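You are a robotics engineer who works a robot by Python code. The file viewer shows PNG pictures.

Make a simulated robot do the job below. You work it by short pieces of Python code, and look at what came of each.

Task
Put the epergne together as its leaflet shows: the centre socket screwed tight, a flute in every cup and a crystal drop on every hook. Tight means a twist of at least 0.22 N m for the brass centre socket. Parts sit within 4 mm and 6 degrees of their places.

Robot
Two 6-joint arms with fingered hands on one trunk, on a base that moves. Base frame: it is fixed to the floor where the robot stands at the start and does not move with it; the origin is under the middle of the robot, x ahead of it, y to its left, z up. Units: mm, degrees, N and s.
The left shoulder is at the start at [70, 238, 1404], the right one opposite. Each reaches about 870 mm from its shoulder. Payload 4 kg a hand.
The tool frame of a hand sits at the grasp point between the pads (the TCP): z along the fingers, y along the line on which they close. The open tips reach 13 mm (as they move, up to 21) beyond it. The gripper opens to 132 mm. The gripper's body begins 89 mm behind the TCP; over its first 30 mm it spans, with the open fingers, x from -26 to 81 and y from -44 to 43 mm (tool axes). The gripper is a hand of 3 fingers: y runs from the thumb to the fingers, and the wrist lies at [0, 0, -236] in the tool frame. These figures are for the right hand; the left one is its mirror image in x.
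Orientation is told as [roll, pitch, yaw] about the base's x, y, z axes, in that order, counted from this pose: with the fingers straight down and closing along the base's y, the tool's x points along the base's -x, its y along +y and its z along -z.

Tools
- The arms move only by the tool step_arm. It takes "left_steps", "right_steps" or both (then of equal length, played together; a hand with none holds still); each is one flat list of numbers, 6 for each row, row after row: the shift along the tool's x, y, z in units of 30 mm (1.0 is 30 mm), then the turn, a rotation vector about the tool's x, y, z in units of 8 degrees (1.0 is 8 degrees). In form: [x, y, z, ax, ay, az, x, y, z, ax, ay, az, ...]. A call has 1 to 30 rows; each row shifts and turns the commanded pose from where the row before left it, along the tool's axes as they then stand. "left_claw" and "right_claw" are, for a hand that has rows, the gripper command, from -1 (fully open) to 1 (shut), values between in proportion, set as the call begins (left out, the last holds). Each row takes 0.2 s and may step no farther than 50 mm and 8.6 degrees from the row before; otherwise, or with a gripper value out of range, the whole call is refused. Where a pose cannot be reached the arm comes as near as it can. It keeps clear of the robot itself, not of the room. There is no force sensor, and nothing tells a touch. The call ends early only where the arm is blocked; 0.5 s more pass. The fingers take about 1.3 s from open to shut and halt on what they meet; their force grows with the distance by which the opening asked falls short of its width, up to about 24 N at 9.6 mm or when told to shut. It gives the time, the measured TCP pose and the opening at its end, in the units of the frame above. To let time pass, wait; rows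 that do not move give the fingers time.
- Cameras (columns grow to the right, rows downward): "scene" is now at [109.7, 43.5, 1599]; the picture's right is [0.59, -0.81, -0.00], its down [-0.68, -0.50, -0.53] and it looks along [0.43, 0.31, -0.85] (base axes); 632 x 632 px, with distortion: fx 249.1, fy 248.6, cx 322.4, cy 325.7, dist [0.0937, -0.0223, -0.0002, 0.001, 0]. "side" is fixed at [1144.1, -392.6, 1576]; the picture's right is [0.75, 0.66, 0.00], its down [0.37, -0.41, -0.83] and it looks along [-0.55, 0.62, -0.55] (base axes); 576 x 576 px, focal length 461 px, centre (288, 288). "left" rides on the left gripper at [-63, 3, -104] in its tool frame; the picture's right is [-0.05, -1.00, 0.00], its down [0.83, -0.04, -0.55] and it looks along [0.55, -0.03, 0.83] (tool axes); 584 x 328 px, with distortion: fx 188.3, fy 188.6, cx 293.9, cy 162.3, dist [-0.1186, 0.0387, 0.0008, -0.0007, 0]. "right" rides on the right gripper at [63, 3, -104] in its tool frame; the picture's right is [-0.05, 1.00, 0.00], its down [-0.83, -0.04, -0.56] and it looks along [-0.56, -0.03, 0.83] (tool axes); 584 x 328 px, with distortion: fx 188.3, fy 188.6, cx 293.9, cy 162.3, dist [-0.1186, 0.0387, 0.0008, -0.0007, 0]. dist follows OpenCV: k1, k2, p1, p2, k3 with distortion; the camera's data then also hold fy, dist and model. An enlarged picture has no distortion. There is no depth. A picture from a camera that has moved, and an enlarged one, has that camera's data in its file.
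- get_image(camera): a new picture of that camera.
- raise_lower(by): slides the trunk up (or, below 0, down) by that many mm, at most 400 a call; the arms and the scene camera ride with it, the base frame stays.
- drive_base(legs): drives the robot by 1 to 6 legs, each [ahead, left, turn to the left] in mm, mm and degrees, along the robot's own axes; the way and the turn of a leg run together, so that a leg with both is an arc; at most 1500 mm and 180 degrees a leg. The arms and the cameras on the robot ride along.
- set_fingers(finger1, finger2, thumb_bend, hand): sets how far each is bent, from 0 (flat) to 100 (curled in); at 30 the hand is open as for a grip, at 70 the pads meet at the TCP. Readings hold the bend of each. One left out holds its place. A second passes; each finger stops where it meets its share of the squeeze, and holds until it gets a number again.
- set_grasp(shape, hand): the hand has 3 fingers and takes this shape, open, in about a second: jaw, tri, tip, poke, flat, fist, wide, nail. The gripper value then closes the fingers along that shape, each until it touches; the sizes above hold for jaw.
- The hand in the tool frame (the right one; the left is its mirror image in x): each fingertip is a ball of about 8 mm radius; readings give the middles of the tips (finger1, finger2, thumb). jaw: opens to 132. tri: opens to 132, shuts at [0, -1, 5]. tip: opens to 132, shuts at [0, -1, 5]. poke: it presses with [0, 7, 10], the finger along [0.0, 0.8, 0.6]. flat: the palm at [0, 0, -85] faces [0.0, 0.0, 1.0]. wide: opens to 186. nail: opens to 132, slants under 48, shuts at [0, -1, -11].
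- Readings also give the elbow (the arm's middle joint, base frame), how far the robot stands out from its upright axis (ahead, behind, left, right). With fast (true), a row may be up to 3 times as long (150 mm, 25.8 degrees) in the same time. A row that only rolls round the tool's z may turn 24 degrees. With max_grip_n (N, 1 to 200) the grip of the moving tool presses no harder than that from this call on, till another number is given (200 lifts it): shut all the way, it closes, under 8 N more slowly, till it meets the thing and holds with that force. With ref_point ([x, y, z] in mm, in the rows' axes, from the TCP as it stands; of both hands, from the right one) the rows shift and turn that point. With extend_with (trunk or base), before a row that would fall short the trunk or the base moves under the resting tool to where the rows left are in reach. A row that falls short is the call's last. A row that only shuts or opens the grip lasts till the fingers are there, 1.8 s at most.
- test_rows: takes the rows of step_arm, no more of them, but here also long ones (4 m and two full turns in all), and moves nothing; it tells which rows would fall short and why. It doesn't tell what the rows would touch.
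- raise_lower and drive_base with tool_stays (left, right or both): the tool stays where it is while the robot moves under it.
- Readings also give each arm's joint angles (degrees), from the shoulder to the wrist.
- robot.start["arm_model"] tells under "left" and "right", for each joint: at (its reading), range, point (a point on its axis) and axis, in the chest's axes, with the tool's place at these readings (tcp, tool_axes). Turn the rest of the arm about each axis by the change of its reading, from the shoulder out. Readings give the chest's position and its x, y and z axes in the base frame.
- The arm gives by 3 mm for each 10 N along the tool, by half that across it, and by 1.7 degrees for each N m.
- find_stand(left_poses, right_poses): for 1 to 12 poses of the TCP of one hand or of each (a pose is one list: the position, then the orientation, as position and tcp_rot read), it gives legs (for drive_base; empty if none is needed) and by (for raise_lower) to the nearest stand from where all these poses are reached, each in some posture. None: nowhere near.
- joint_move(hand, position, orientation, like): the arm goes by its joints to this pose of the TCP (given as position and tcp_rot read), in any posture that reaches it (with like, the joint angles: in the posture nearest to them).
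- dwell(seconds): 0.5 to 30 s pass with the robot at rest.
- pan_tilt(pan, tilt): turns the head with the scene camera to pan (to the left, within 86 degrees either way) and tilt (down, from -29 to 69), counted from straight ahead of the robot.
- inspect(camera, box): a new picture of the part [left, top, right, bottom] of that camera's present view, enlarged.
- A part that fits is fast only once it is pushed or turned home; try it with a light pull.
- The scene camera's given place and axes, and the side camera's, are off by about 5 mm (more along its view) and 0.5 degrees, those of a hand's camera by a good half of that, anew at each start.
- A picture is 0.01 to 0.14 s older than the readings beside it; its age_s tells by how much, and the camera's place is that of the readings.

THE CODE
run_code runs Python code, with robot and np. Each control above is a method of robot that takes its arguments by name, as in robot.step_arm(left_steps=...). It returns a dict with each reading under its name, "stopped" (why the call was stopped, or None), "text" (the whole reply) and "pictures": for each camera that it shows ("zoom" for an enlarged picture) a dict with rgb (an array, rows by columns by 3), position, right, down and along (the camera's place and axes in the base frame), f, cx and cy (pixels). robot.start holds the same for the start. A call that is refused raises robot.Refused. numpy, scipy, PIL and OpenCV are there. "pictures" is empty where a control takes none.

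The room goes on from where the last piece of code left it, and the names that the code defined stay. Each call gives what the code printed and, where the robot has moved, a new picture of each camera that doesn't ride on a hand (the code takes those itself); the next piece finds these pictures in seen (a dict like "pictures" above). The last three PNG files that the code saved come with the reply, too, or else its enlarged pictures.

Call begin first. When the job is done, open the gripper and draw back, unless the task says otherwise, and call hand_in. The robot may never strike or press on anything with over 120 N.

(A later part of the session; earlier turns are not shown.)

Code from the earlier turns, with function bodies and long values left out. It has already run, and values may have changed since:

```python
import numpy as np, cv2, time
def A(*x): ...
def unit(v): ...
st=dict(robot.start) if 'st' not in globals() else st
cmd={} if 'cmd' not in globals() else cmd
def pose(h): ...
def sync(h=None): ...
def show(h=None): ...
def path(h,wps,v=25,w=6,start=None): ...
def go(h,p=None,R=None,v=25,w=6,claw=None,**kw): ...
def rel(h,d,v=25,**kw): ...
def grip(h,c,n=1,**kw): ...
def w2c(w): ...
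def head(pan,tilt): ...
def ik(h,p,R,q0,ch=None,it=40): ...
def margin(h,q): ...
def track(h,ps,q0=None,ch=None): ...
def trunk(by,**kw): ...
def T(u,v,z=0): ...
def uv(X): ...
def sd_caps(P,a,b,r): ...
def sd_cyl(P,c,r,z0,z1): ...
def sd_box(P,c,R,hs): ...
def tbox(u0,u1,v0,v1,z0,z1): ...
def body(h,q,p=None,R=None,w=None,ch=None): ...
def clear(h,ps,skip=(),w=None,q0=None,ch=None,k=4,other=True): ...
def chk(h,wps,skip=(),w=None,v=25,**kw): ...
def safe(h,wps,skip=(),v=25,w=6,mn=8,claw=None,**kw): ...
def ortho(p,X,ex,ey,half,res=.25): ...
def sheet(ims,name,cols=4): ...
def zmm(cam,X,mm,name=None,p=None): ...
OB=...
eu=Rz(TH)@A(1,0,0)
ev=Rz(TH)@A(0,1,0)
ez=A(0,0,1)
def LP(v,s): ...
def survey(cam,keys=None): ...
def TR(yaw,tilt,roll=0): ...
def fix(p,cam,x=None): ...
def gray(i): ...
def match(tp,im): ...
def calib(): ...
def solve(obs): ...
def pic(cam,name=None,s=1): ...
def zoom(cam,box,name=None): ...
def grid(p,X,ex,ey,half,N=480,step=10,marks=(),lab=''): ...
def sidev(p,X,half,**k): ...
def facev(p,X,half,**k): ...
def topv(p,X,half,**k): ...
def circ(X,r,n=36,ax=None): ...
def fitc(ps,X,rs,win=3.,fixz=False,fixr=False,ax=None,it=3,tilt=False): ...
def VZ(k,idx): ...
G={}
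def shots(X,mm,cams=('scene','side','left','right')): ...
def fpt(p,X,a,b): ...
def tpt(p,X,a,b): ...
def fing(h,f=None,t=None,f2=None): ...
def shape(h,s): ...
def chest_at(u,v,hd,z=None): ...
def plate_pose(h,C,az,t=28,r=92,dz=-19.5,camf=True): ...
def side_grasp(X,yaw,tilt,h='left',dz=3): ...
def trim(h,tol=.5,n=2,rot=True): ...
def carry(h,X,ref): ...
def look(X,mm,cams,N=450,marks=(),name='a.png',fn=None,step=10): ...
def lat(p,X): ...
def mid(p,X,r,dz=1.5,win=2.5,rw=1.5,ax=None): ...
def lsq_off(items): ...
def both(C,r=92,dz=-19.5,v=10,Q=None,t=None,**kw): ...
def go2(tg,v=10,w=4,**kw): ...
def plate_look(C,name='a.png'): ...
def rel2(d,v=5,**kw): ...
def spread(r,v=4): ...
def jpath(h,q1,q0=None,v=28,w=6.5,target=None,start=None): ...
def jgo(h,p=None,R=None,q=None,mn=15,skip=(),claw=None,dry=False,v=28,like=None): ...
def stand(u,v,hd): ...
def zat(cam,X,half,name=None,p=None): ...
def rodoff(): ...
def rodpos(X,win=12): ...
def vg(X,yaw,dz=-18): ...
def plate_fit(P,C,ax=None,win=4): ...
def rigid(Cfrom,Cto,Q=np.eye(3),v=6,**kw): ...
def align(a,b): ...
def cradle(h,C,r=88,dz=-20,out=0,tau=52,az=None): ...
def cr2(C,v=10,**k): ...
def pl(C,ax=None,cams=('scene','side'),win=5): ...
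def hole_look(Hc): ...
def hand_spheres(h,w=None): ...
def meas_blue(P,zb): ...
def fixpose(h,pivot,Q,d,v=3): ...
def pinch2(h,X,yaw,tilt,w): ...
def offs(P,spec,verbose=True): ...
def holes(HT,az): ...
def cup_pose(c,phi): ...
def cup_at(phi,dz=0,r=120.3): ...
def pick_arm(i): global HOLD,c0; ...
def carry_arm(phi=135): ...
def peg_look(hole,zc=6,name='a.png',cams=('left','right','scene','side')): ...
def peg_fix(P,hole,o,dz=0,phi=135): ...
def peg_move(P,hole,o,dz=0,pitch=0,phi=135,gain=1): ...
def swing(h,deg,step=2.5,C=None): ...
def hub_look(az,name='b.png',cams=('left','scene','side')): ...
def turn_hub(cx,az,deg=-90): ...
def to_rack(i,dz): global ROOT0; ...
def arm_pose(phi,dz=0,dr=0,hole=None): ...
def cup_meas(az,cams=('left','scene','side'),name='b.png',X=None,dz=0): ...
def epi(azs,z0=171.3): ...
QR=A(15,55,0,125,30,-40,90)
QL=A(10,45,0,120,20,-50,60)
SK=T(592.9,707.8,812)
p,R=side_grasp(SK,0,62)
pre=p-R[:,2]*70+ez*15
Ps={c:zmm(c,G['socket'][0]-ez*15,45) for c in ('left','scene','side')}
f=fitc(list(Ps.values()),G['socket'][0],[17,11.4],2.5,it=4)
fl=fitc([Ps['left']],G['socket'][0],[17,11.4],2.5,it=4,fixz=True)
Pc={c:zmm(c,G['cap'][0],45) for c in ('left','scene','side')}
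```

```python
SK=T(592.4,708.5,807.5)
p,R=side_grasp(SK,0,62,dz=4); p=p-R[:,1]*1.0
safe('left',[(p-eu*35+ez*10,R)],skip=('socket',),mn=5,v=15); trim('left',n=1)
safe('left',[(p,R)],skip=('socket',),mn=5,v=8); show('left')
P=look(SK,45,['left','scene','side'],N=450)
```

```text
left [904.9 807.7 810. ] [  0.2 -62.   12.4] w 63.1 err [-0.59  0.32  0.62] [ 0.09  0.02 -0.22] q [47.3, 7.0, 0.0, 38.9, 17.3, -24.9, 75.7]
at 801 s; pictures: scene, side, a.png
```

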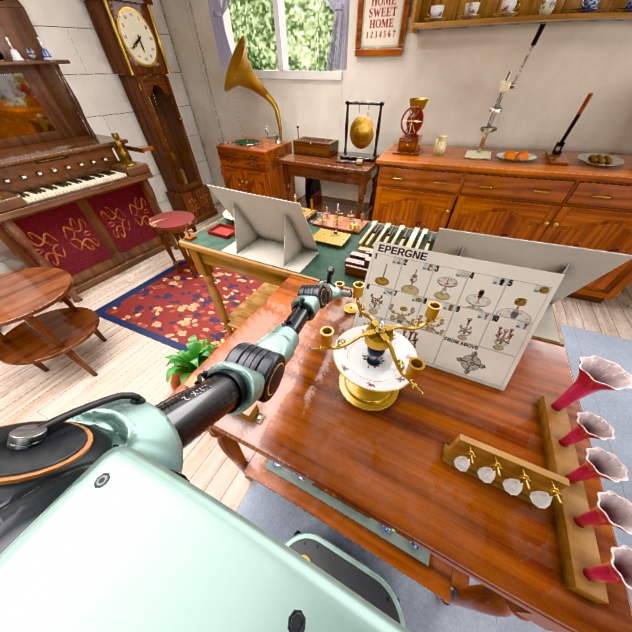

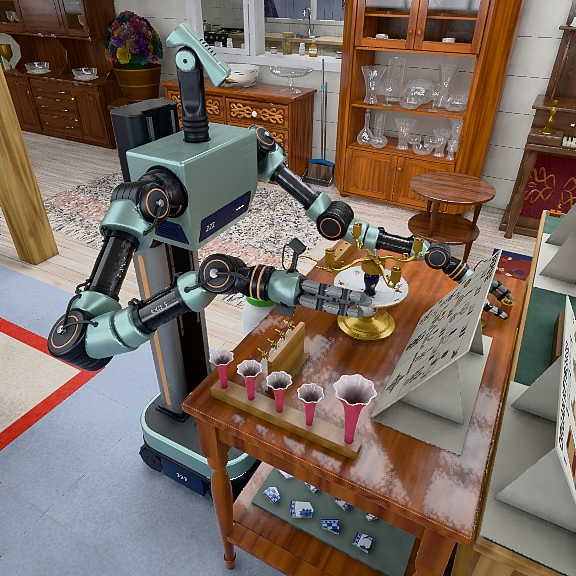

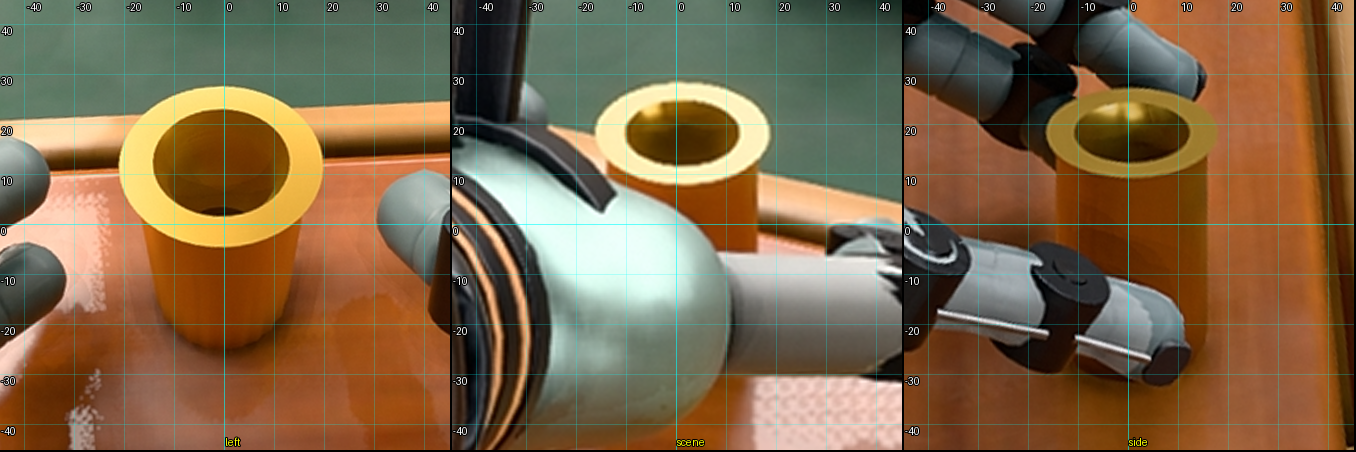

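```python
grip('left',1,n=1,max_grip_n=14); grip('left',1,n=2); show('left'); print(st['left_fingertips'])
HOLD=pose('left'); OB.pop('socket')
rel('left',[0,0,12],v=3); show('left')
P=look(SK+ez*12,45,['left','side'],N=450,marks=[circ(carry('left',T(592.4,708.5,829.3),HOLD),17),circ(carry('left',T(592.4,708.5,780.5),HOLD),15)])
p,R=cmd['left']
for zc in (1170,1250,1330):
    ch=chest_at(-257,397,0.2,zc); ps=path('left',[(T(480,760,860),R),(T(240,790,840),R),(T(240,790,809),R)]); 
    ps=ps if zc==1170 else ps[6:]
    q0=ik('left',*ps[0],A(st['left_joint angles']),ch,it=100)[0]
    print(zc,track('left',ps,q0,ch),clear('left',ps,q0=q0,ch=ch,other=False))
```

```text
left [904.7 807.8 809.5] [  0.2 -61.8  12.4] w 24.8 err [-0.79  0.42  0.12] [ 0.05  0.22 -0.22] q [47.3, 7.0, 0.0, 38.9, 17.3, -24.9, 75.8]
[[-12.9, 19.7, 5.5], [12.0, 20.6, 5.3], [0.3, -20.0, 4.0]]
left [905.8 807.5 823.6] [  0.2 -62.   12.5] w 24.8 err [0.31 0.12 2.22] [ 0.09  0.02 -0.12] q [46.8, 7.1, 0.0, 42.2, 15.8, -27.6, 77.5]
1170 (array([-30.14,  55.71,   0.  , 120.11,  -3.27, -28.82, 148.5 ]), np.float64(0.2), np.float64(4.8), np.float64(19.3)) [('table', (8, 'ftip', 20)), ('armrack', (15, 'lump', 20)), ('cap', (42, 'th', 0)), ('E1h', (48, 'fore', 0))]
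1250 (array([-24.99,  36.9 ,   0.  , 106.71,   6.18, -19.17, 120.98]), np.float64(0.2), np.float64(25.4), np.float64(9.7)) [('table', (8, 'ftip', 14)), ('armrack', (15, 'lump', 14)), ('armtab', (87, 'lump', 14)), ('cap', (103, 'th', 0))]
1330 (array([-19.38,  26.3 ,   0.  ,  89.97,  27.76,  -8.68,  88.5 ]), np.float64(0.2), np.float64(22.8), np.float64(8.1)) [('table', (8, 'ftip', 14)), ('armrack', (15, 'lump', 14)), ('armtab', (87, 'lump', 14)), ('E1h', (95, 'fore', 0))]
at 805 s; pictures: scene, side, a.png
```

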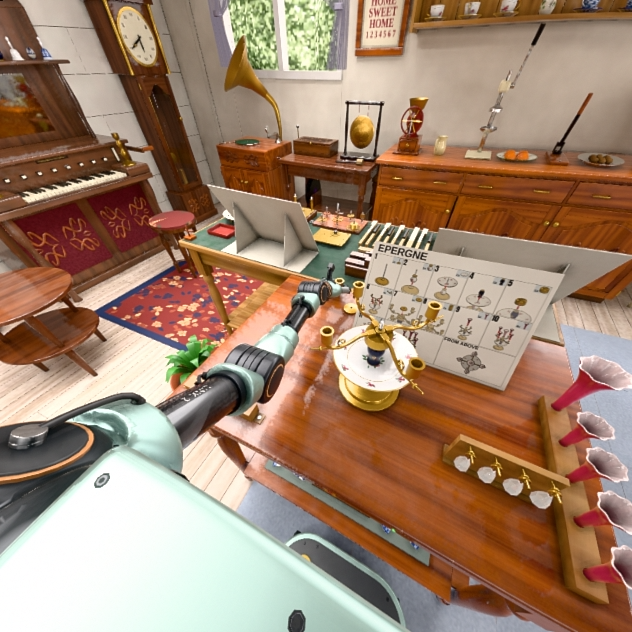

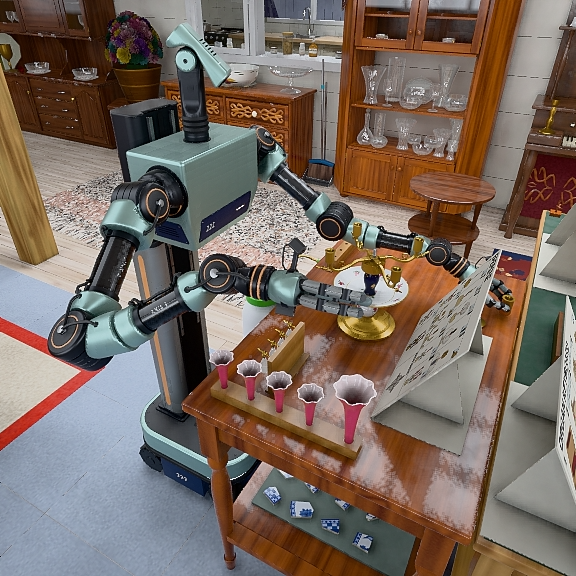

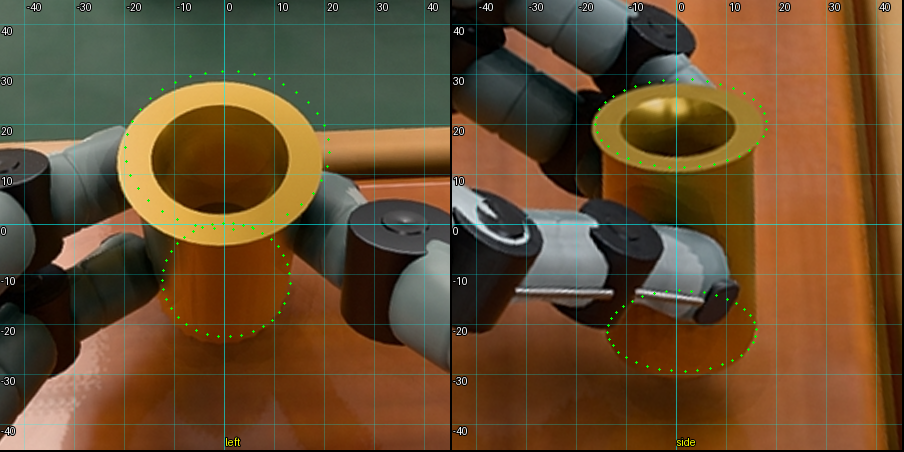

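```python
p,R=cmd['left']; off=HOLD[0]-T(592.4,708.5,780.5)
safe('left',[(p+ez*30,R),(T(480,760,860),R)],v=20)
trunk(60,tool_stays='left')
SS=T(280,780,780.5)
safe('left',[(SS+off+ez*35,R),(SS+off+ez*6,R)],v=20,mn=6); trim('left',n=1); show('left')
P=look(SS+ez*25,45,['left','scene','side'],N=450,marks=[circ(SS,15)])
```

```text
left [585.3 807.3 814.1] [ -0.5 -61.9  13.1] w 25.0 err [ 1.08 -1.01 -1.4 ] [-0.25  0.04 -0.14] q [-18.9, 35.7, 0.0, 108.6, 13.0, -26.3, 113.7]
at 814 s; pictures: scene, side, a.png
```

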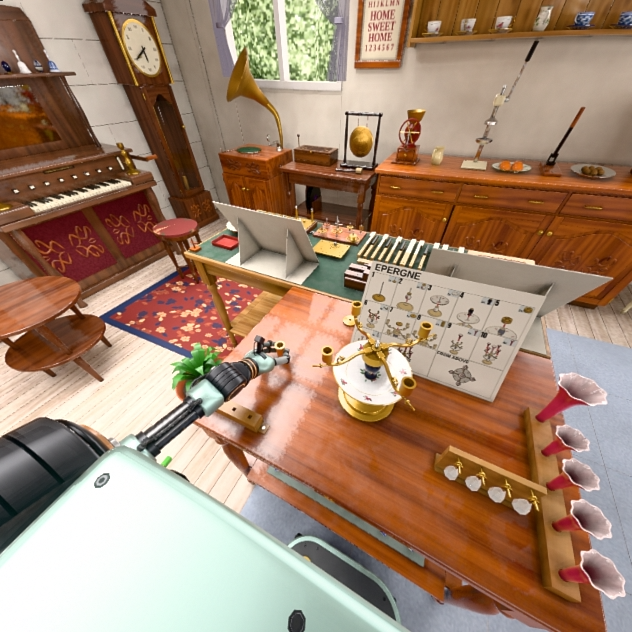

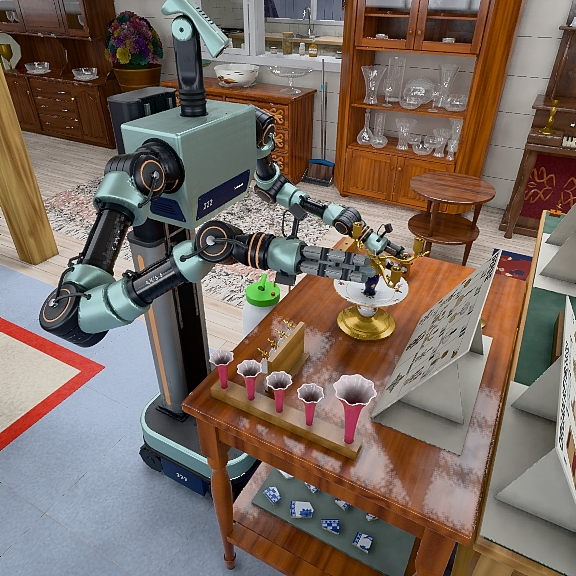

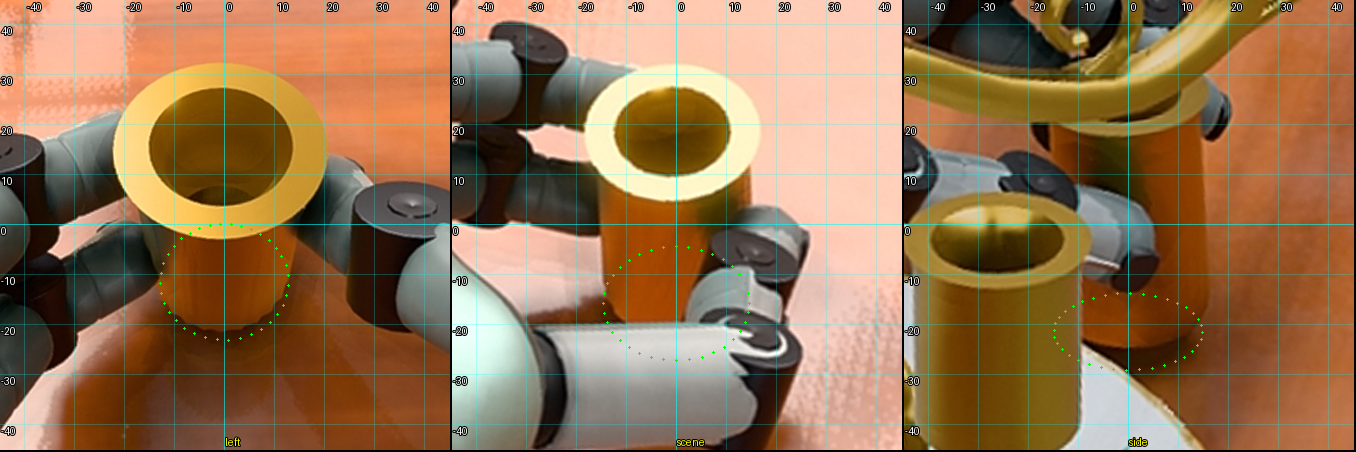

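```python
rel('left',[0,0,-5.5],v=1.5); show('left'); grip('left',w2c(36),n=2); grip('left',w2c(62),n=2)
p,R=cmd['left']; go('left',p-R[:,2]*25+ez*8,R,v=8); p,R=cmd['left']; go('left',p-R[:,2]*15+ez*55,R,v=15)
Ps={c:zmm(c,SS+ez*35,45) for c in ('left','scene','side')}
f=fitc([Ps['left'],Ps['scene']],SS+ez*49,[17,11.4],3,it=4); print(uv(f[0]),f[1:]); SOCK=f[0]
OB['socket']=('cyl',SOCK,17,780.5,831)
sheet([facev(p,SS+ez*25,45,N=450,lab=c,marks=[circ(f[0],17),circ(f[0]-ez*49,15)]) for c,p in Ps.items()],'a.png',3)
CAP=T(527.2,632.4,789.3)
pc,Rc=pinch2('left',CAP,-38,50,54); print(uv(pc))
```

```text
left [586.3 807.7 810. ] [ -0.5 -62.1  13. ] w 25.0 err [ 2.08 -0.61  0.  ] [-0.21 -0.15 -0.24] q [-18.6, 34.9, 0.0, 107.7, 13.4, -25.6, 112.4]
[281.26 779.89 829.45] (array([17.2, 11.5]), np.float64(0.74))
[527.07 631.76 796.88]
at 821 s; pictures: scene, side, a.png
```

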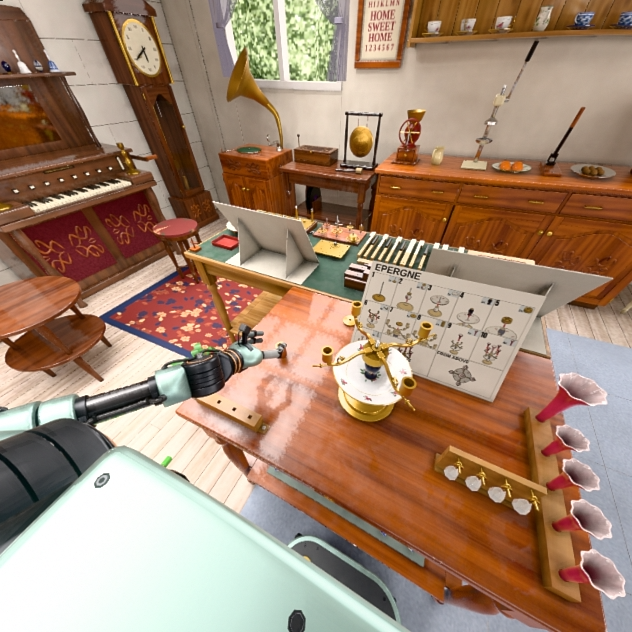

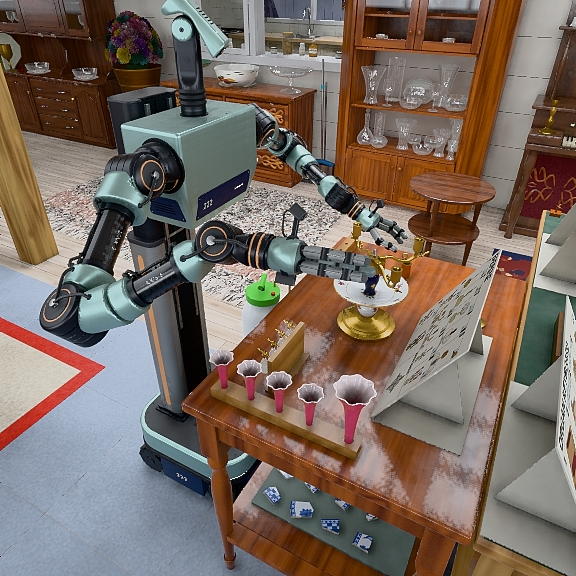

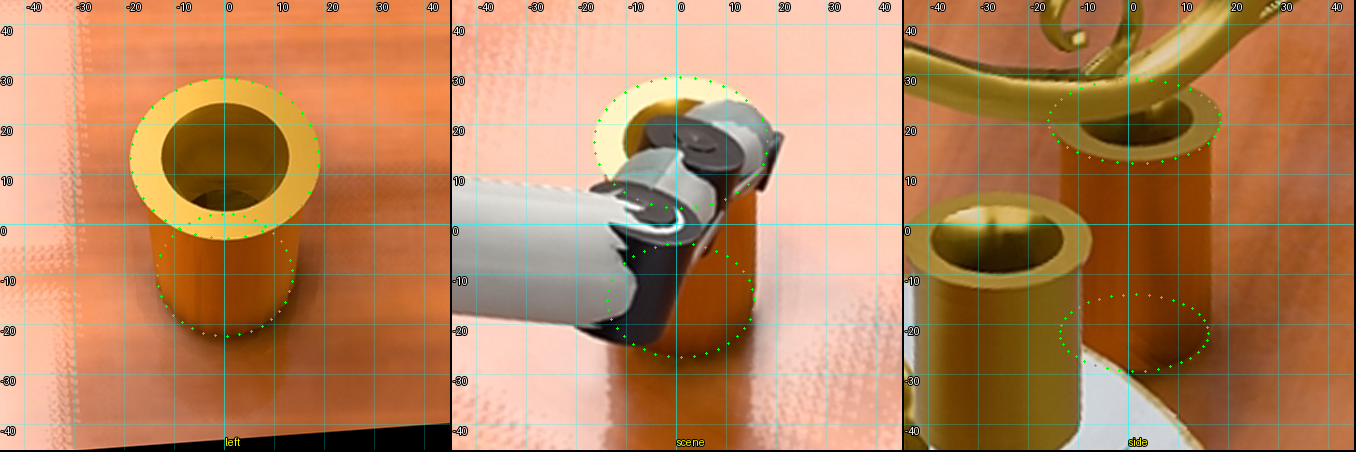

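```python
p,R=cmd['left']
safe('left',[(p+ez*30,R),(T(400,740,900),Rc)],mn=15,claw=w2c(72))
trunk(1170-st['chest position'][2],tool_stays='left')
chk('left',[(pc+ez*45-eu*15+ev*10,Rc),(pc+ez*15,Rc)],skip=('cap',))
safe('left',[(pc+ez*45-eu*15+ev*10,Rc),(pc+ez*20,Rc)],skip=('cap',),mn=8); trim('left',n=1); show('left')
Pc={c:zmm(c,CAP,50) for c in ('left','scene','side')}
f=fitc([Pc['left']],T(527.2,632.4,787.6),[27],3,it=4,fixz=True); print(uv(f[0]),f[1:])
f2=fitc([Pc['left']],T(527.2,632.4,790),[4.5],2,it=4,fixz=True); print(uv(f2[0]),f2[1:])
def tips(h):
    p,R=pose(h); return A(st[h+'_fingertips'])@R.T+p
print(np.array([uv(t) for t in tips('left')]))
sheet([facev(p,CAP,50,N=600,lab=c,marks=[circ(f[0],f[1][0]),circ(A(f[0][0],f[0][1],780.5),f[1][0])]) for c,p in Pc.items() if p],'a.png',3)
```

```text
Traceback (most recent call last):
  File "code161", line 2, in <module>
    safe('left',[(p+ez*30,R),(T(400,740,900),Rc)],mn=15,claw=w2c(72))
    ~~~~^^^^^^^^^^^^^^^^^^^^^^^^^^^^^^^^^^^^^^^^^^^^^^^^^^^^^^^^^^^^^
RuntimeError: left path not reachable by my model (array([ 23.53,  32.08,   0.  ,  81.07,  63.98, -68.06,  35.74]), np.float64(43.4), np.float64(0.0), np.float64(32.1))
at 821 s; pictures: none, as the robot has not moved
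```

```python
show('left'); p,R=cmd['left']
chk('left',[(p+ez*30,R)])
chk('left',[(p+ez*45+eu*60,R),(T(400,740,900),Rc)])
ps=jgo('left',T(400,740,900),Rc,dry=True,like=[20,30,0,85,60,-70,35])
```

```text
left [550.4 800.9 890. ] [ -0.6 -62.1  13.1] w 62.0 err [ 0.62  0.41 -1.78] [-0.25 -0.16 -0.23] q [-32.0, 62.9, 0.0, 125.2, -6.1, -33.0, 158.0]
left q [-38.  82.   0. 129. -15. -39. 172.] err 43.4 margin 0.0 jump 11.1 [('socket', (60, 'ftip', 0)), ('table', (98, 'ftip', 0)), ('armrack', (102, 'lump', 0)), ('E1h', (128, 'th', 2))]
left q [ 24.  32.   0.  81.  64. -68.  36.] err 0.1 margin 19.3 jump 14.5 [('socket', (57, 'ftip', 0)), ('table', (98, 'ftip', 0)), ('armrack', (104, 'lump', 0)), ('leaflet', (132, 'thtip', 12))]
left [ 24.  32.   0.  81.  64. -68.  36.] [400. 740. 900.] (np.float64(0.0), np.float64(19.1), np.float64(6.8)) [('socket', (25, 'th', 11)), ('table', (50, 'thtip', 10)), ('armrack', (95, 'lump', 0)), ('leaflet', (132, 'thtip', 18))]
at 821 s; pictures: none, as the robot has not moved
```

```python
safe('left',[(p+ez*45+eu*60,R),(T(400,740,900),Rc)],mn=15,claw=w2c(72))
trunk(1170-st['chest position'][2],tool_stays='left')
chk('left',[(pc+ez*45-eu*15+ev*10,Rc),(pc+ez*15,Rc)],skip=('cap',))
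safe('left',[(pc+ez*45-eu*15+ev*10,Rc),(pc+ez*20,Rc)],skip=('cap',),mn=8); trim('left',n=1); show('left')
Pc={c:zmm(c,CAP,50) for c in ('left','scene','side')}
f=fitc([Pc['left']],T(527.2,632.4,787.6),[27],3,it=4,fixz=True); print(uv(f[0]),f[1:])
f2=fitc([Pc['left']],T(527.2,632.4,790),[4.5],2,it=4,fixz=True); print(uv(f2[0]),f2[1:])
def tips(h):
    p,R=pose(h); return A(st[h+'_fingertips'])@R.T+p
print(np.array([uv(t) for t in tips('left')]))
sheet([facev(p,CAP,50,N=600,lab=c,marks=[circ(f[0],f[1][0]),circ(A(f[0][0],f[0][1],780.5),f[1][0])]) for c,p in Pc.items() if p],'a.png',3)
```

```text
left q [ 49.  10.   0.  41.  47. -57.  23.] err 0.0 margin 19.8 jump 6.2 [('leafback', (14, 'thtip', 10)), ('table', (15, 'thtip', 10)), ('leaflet', (25, 'th', 8)), ('leafback2', (50, 'thtip', 10))]
left [860.  720.9 817.6] [ 12.3 -48.9 -39.8] w 71.5 err [-2.    1.07  0.72] [0.07 0.03 0.14] q [47.5, 10.6, 0.0, 45.2, 45.7, -59.1, 25.1]
[526.88 633.21 787.6 ] (array([27.07]), np.float64(0.96))
[527.02 633.13 790.  ] (array([4.52]), np.float64(1.0))
[[562.09 655.76 829.26]
 [553.43 669.11 811.79]
 [497.52 599.21 808.49]]
at 828 s; pictures: scene, side, a.png
```

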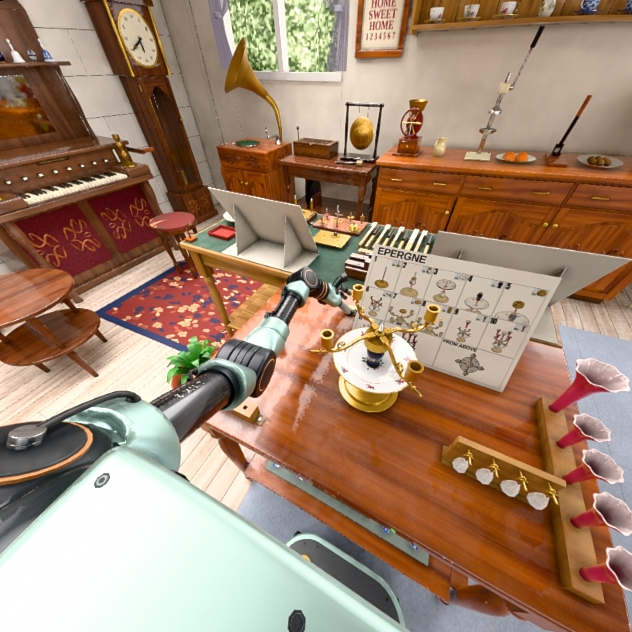

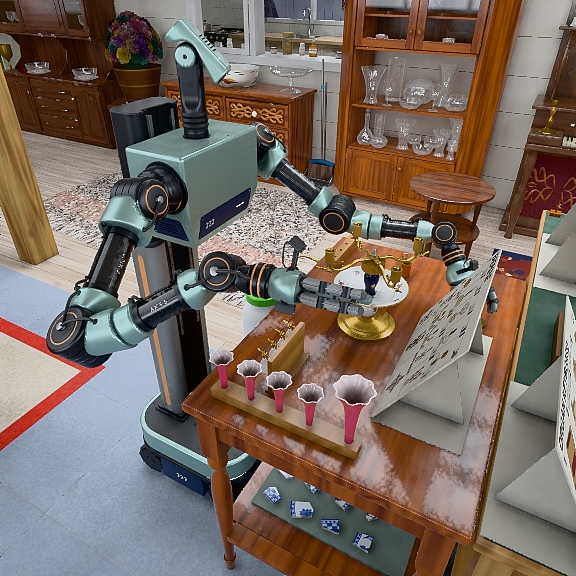

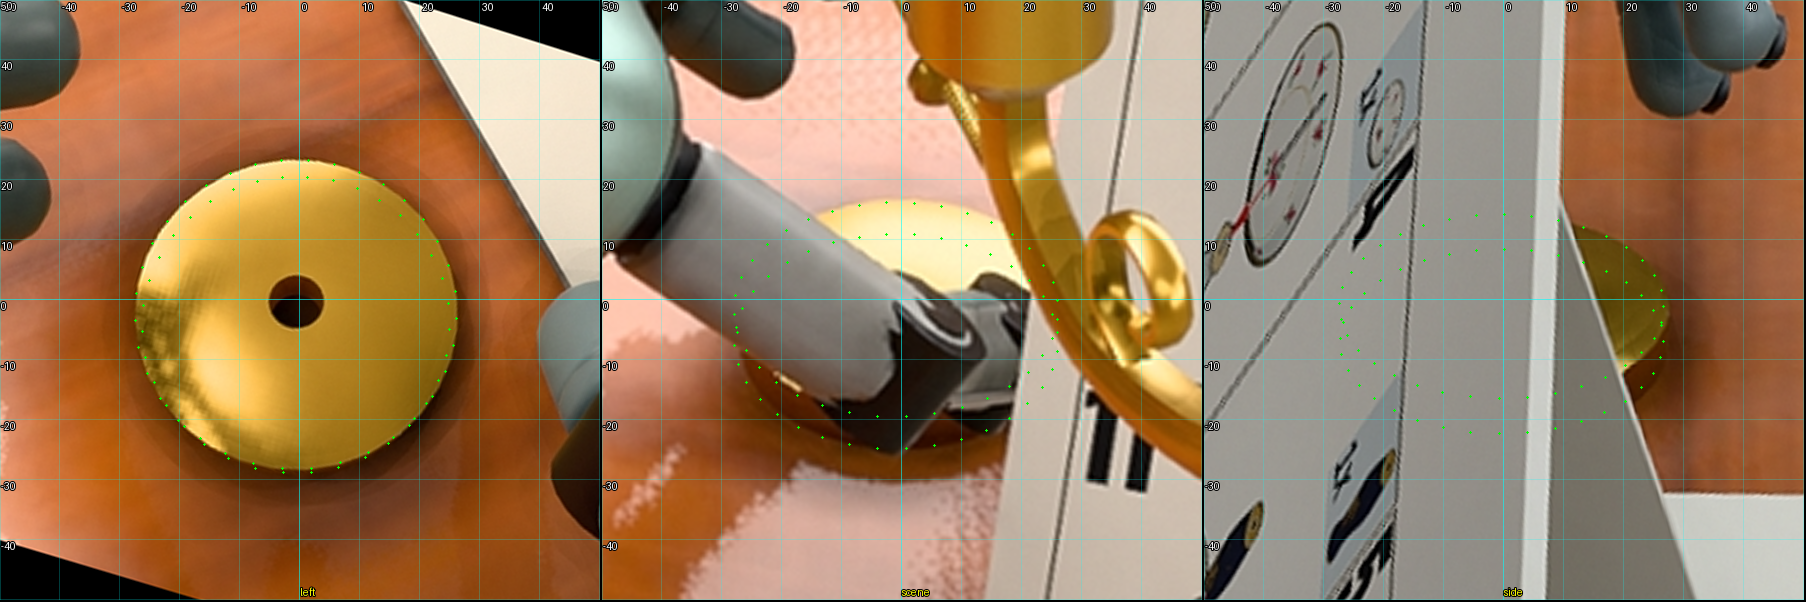

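```python
CAP=T(527,633.1,789.3)
grip('left',w2c(63),n=2)
t=tips('left'); m=(t[1]+t[2])/2; print(uv(m),t[1][2]-t[2][2]); d=CAP-m; d[2]=-14
rel('left',d,v=4); show('left'); t=tips('left'); print(np.array([uv(x) for x in t]))
P=look(CAP,55,['left','scene','side'],N=600)
```

```text
[525.61 633.41 810.05] 2.821382143995038
left [863.  719.5 802.9] [ 12.1 -48.9 -39.8] w 63.0 err [-0.43 -0.33  0.02] [-0.03  0.11 -0.01] q [48.4, 10.2, 0.0, 41.1, 46.7, -56.7, 22.5]
[[561.9  650.51 813.95]
 [552.76 662.58 796.77]
 [501.38 599.61 794.42]]
at 831 s; pictures: scene, side, a.png
```

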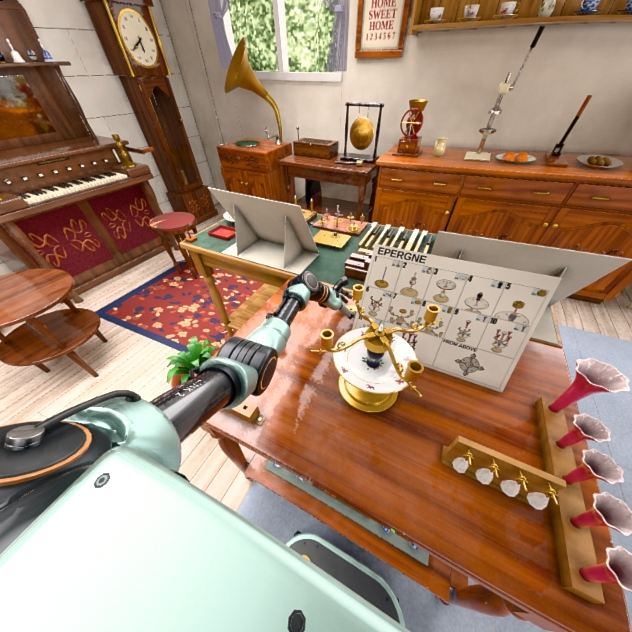

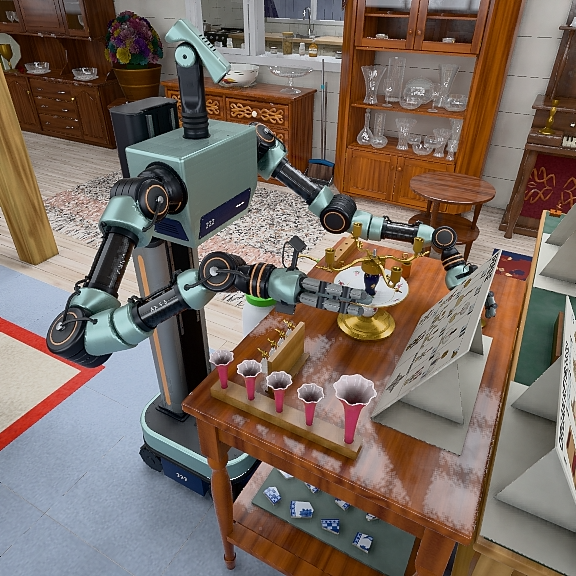

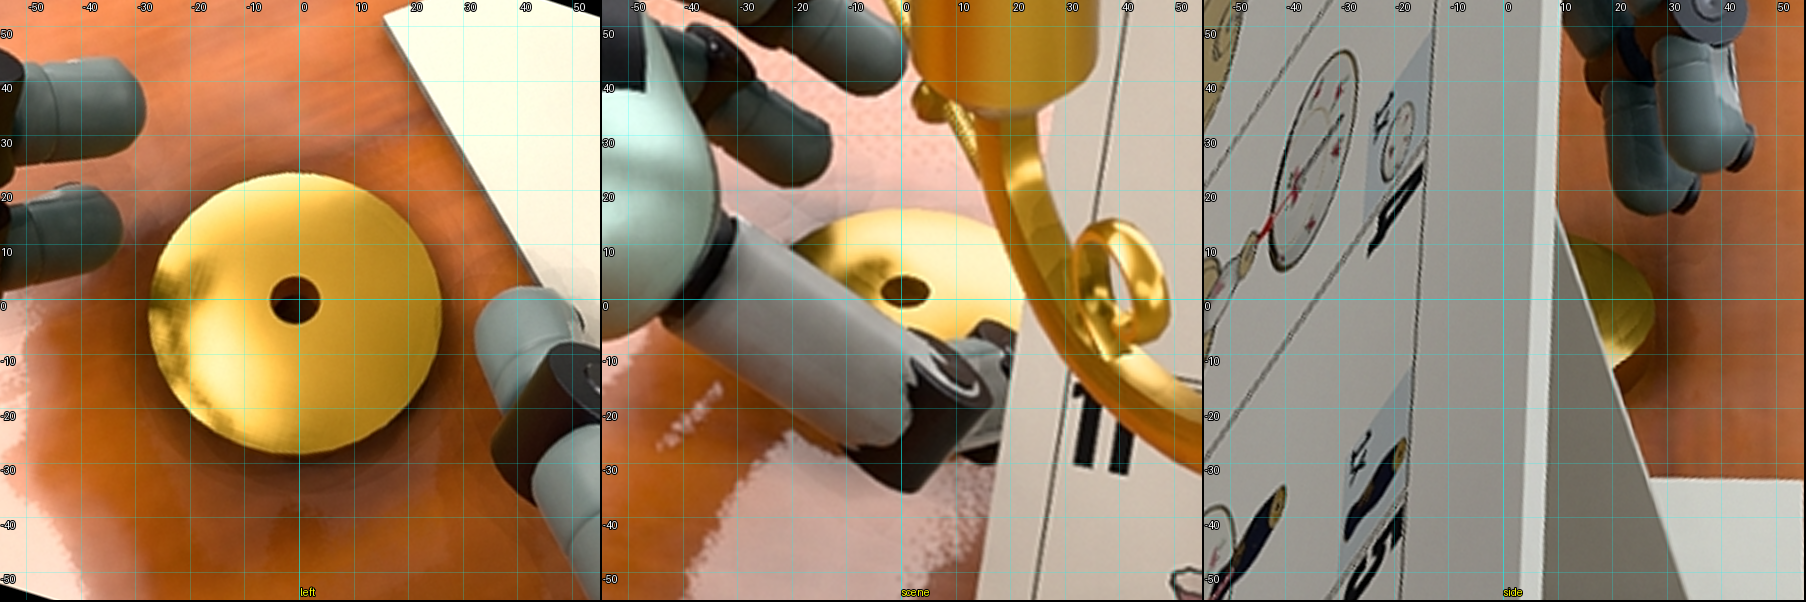

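```python
t=tips('left'); m=(t[1]+t[2])/2; dd=t[1]-t[2]; dl=dd.copy(); dl[2]=1.0
fixpose('left',m,align(dd,dl),A(0,0,-6.6)+ev*.8,v=2); show('left'); print(np.array([uv(x) for x in tips('left')]))
grip('left',1,n=1,max_grip_n=6); grip('left',1,n=2); show('left'); print(np.array([uv(x) for x in tips('left')]))
P=look(CAP,55,['left','scene','side'],N=600)
```

```text
left [862.4 720.1 799.7] [ 11.1 -49.3 -38.9] w 63.0 err [-0.91 -0.62  3.44] [ 0.06 -0.2   0.14] q [49.4, 10.4, 0.0, 38.0, 48.3, -55.9, 20.8]
[[561.45 651.44 810.34]
 [552.2  663.28 793.06]
 [500.97 600.16 791.74]]
left [862.2 720.2 799.2] [ 11.  -49.2 -38.8] w 39.8 err [-1.11 -0.52  2.94] [ 0.07 -0.08  0.16] q [49.4, 10.4, 0.0, 37.9, 48.4, -55.8, 20.8]
[[543.2  632.13 806.32]
 [547.67 659.23 790.82]
 [506.22 604.26 791.71]]
at 834 s; pictures: scene, side, a.png
```

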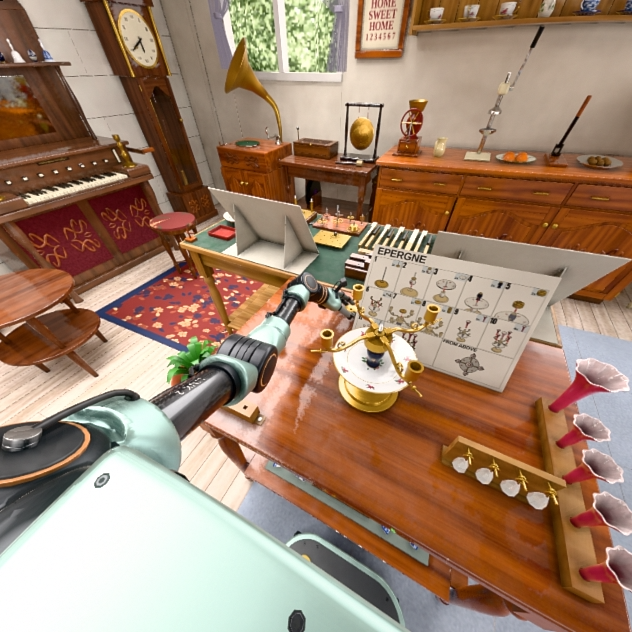

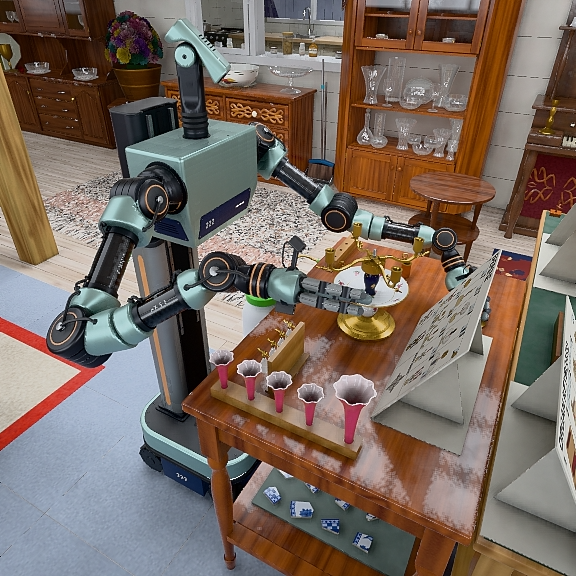

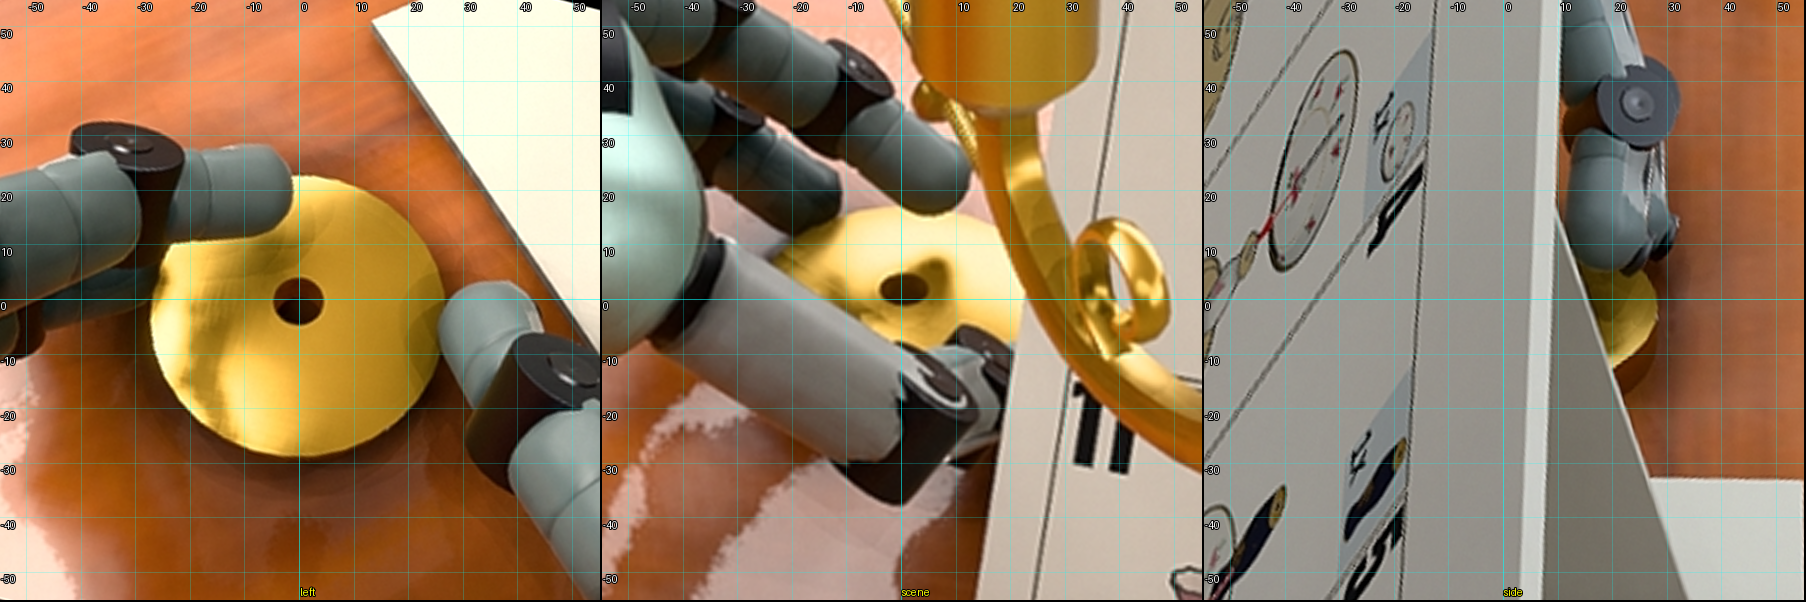

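```python
HOLD=pose('left'); OB.pop('cap')
dirc=unit(T(390,690,0)-T(527,633,0))
rel('left',dirc*30+ez*1.5,v=5); show('left'); print(np.array([uv(x) for x in tips('left')]))
Xc=carry('left',T(527,633,787.6),HOLD)
P=look(Xc,55,['left','scene','side'],N=500,marks=[circ(Xc,27)])
```

```text
left [832.3 726.8 798.2] [ 11.2 -49.2 -38.9] w 34.8 err [-1.44  0.98  0.44] [ 0.18 -0.16  0.21] q [41.1, 12.6, 0.0, 52.2, 48.3, -60.2, 25.9]
[[511.34 640.83 805.93]
 [519.44 671.28 789.99]
 [479.93 620.11 791.79]]
at 836 s; pictures: scene, side, a.png
```

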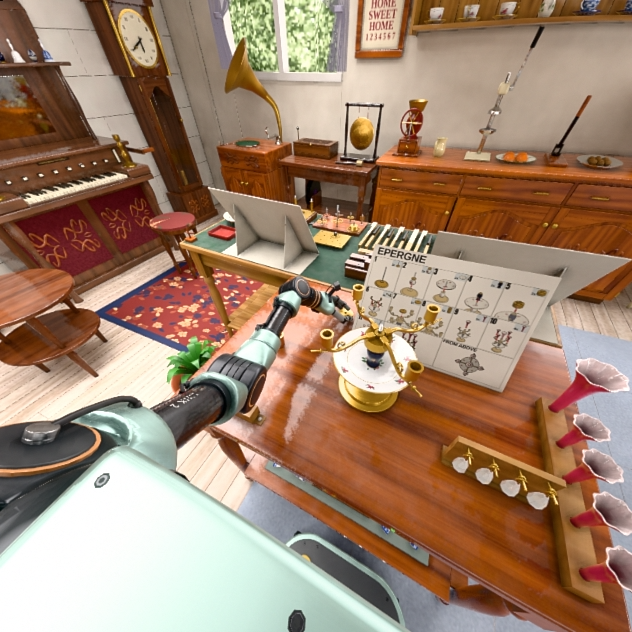

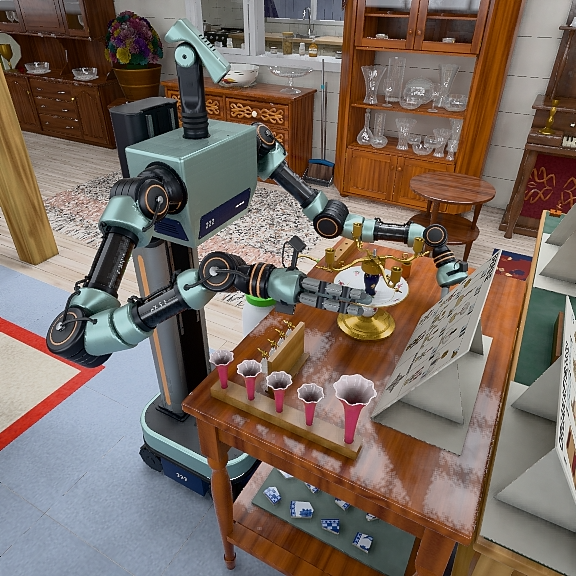

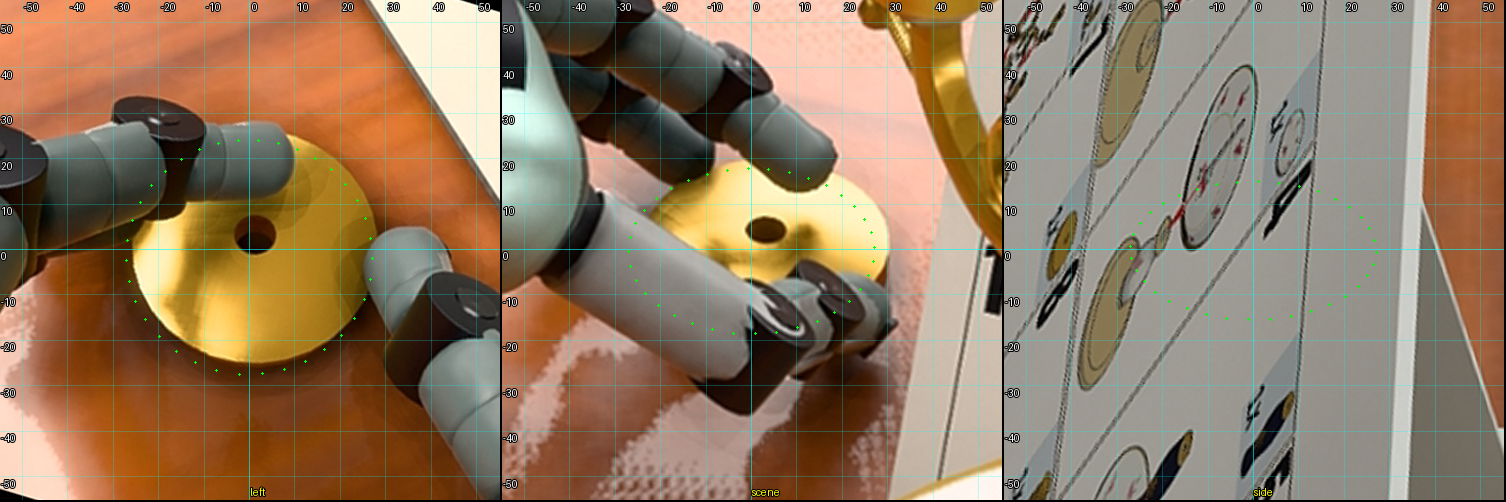

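```python
f=fitc([P['left']],Xc-dirc*2.5+ez*2.4*0+A(0,0,790-Xc[2]),[4.5],2.5,it=4,fixz=True); print(uv(f[0]),f[1:]); Xc=f[0]
sync('left'); grip('left',w2c(63),n=2)
t=tips('left'); m=(t[1]+t[2])/2; fw=unit(np.cross(t[1]-t[2],ez)); fw*=np.sign(fw@eu); d=Xc+fw*3-m; d[2]=-1.5; print(uv(m),d)
rel('left',d,v=3); show('left'); grip('left',1,n=1,max_grip_n=5); grip('left',1,n=2); print(np.array([uv(x) for x in tips('left')]))
HOLD=pose('left')
rel('left',dirc*50+ez*.5,v=6); show('left'); print(np.array([uv(x) for x in tips('left')]))
Xd=carry('left',Xc,HOLD)
P=look(Xd,55,['left','scene'],N=500,marks=[circ(Xd-ez*2.4,27)])
```

```text
[500.98 644.04 790.  ] (array([4.45]), np.float64(1.0))
[496.54 642.83 790.47] [ 6.76  0.85 -1.5 ]
left [838.  727.7 798.6] [ 10.3 -49.4 -38.5] w 69.0 err [-1.06  0.05  1.9 ] [-0.58  0.21 -0.28] q [43.5, 12.3, 0.0, 48.2, 49.0, -59.7, 24.4]
[[520.81 640.5  805.  ]
 [525.5  669.19 790.32]
 [484.4  613.48 791.98]]
left [789.7 735.5 798.9] [ 10.8 -49.2 -38.7] w 34.9 err [-0.09 -0.65  1.7 ] [-0.2   0.16 -0.1 ] q [32.3, 16.6, 0.0, 65.8, 50.9, -63.7, 30.2]
[[470.2  658.33 805.44]
 [478.39 689.56 790.42]
 [439.74 635.83 792.2 ]]
at 844 s; pictures: scene, side, a.png
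```

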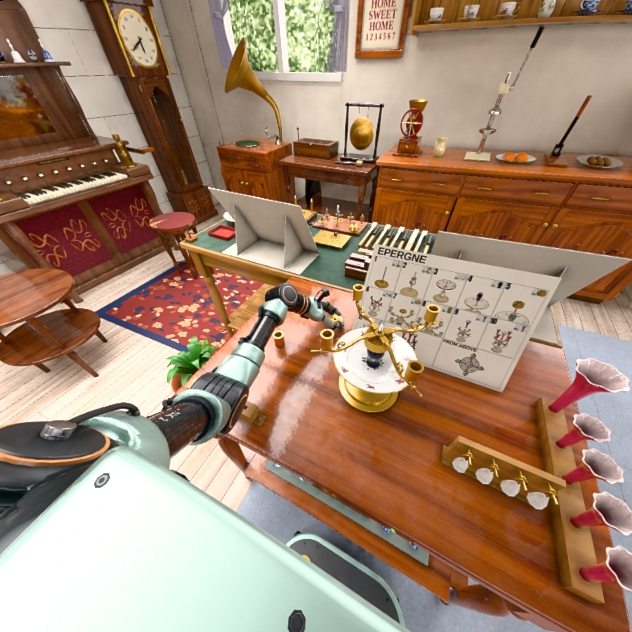

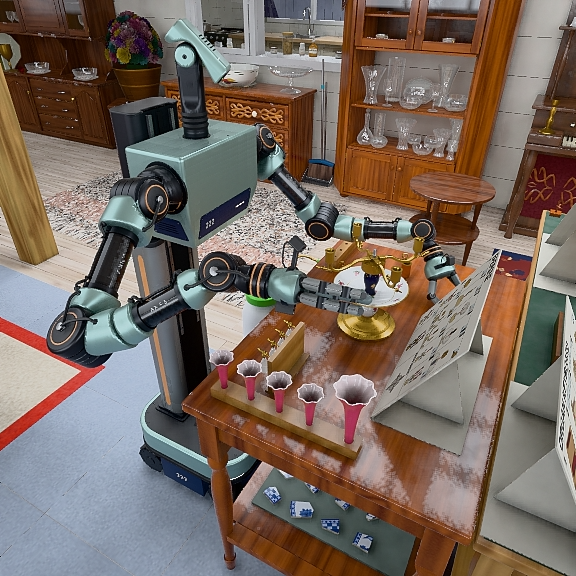

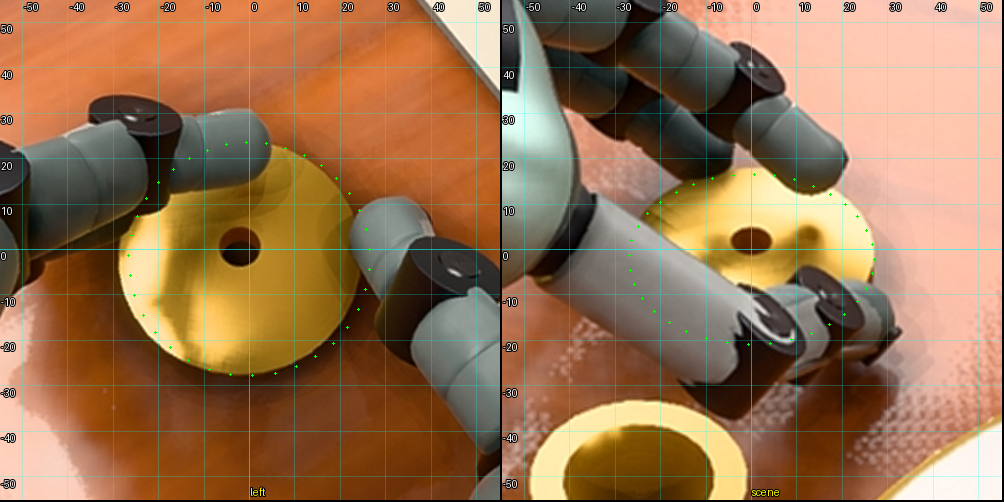

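```python
p,R=cmd['left']
for tg in ((400,670),(380,665),(360,660)):
    chk('left',[(p+T(*tg,0)-T(457,664,0),R)],skip=('table',))
    for zc in (1200,1250,1300):
        ch=chest_at(-257,397,0.2,zc); q,e=ik('left',T(*tg,794),TR(0,0),A(40,10,0,50,10,-90,90),ch,it=100); print('   ',zc,q.round(),round(e,1),clear('left',[(T(*tg,794),TR(0,0))],q0=q,ch=ch,other=False,w=66,skip=('table',),k=3))
```

```text
left q [ 21.  21.   0.  81.  54. -64.  36.] err 0.0 margin 26.8 jump 5.8 [('socket', (15, 'lump', 3)), ('armrack', (32, 'fore', 3)), ('leafback', (52, 'th', 0)), ('leaflet', (54, 'th', 1))]
    1200 [ 53.   3.   0.  42.   2. -95.  87.] 0.0 [('E1h', (17, 'fore', 0)), ('leaflet', (22, 'th', 0)), ('E1cup', (22, 'fore', 0))]
    1250 [ 55.   3.   0.  29.   2. -84.  87.] 0.1 [('leaflet', (22, 'th', 0)), ('E1cup', (24, 'fore', 0)), ('leafback', (34, 'th', 0))]
    1300 [ 61.   3.   0.   8.   2. -67.  87.] 12.6 [('leaflet', (22, 'th', 0)), ('leafback', (34, 'th', 0)), ('E0h', (36, 'wrist', 0))]
left q [ 17.  22.   0.  87.  54. -64.  38.] err 0.0 margin 26.8 jump 6.0 [('socket', (15, 'lump', 3)), ('armrack', (28, 'fore', 4)), ('leaflet', (51, 'th', 1)), ('leafback', (51, 'th', 0))]
    1200 [  47.    3.    0.   53.    2. -100.   88.] 0.0 [('E1h', (5, 'fore', 0)), ('E1cup', (19, 'fore', 0)), ('E0h', (28, 'wrist', 0))]
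    1250 [ 47.   3.   0.  44.   2. -91.  88.] 0.0 [('E1h', (14, 'fore', 0)), ('E1cup', (19, 'fore', 0)), ('E0h', (28, 'wrist', 0))]
    1300 [ 51.   3.   0.  28.   2. -79.  87.] 0.1 [('E0h', (28, 'wrist', 0)), ('E1cup', (29, 'fore', 0)), ('leaflet', (30, 'th', 0))]
left q [ 13.  23.   0.  92.  54. -64.  41.] err 0.0 margin 26.8 jump 7.5 [('socket', (16, 'lump', 2)), ('armrack', (28, 'fore', 3)), ('leaflet', (49, 'thtip', 2)), ('leafback', (49, 'thtip', 2))]
    1200 [  42.    3.    0.   62.    2. -104.   88.] 0.0 [('E1h', (1, 'fore', 0)), ('E1cup', (21, 'fore', 0)), ('E0h', (24, 'wrist', 0))]
    1250 [ 41.   3.   0.  54.   2. -96.  88.] 0.2 [('E1h', (4, 'fore', 0)), ('E1cup', (21, 'fore', 0)), ('E0h', (24, 'wrist', 0))]
    1300 [ 42.   2.   0.  43.   2. -86.  88.] 0.2 [('E1cup', (22, 'fore', 0)), ('E0h', (24, 'wrist', 0)), ('E1h', (24, 'fore', 0))]
at 844 s; pictures: none, as the robot has not moved
```

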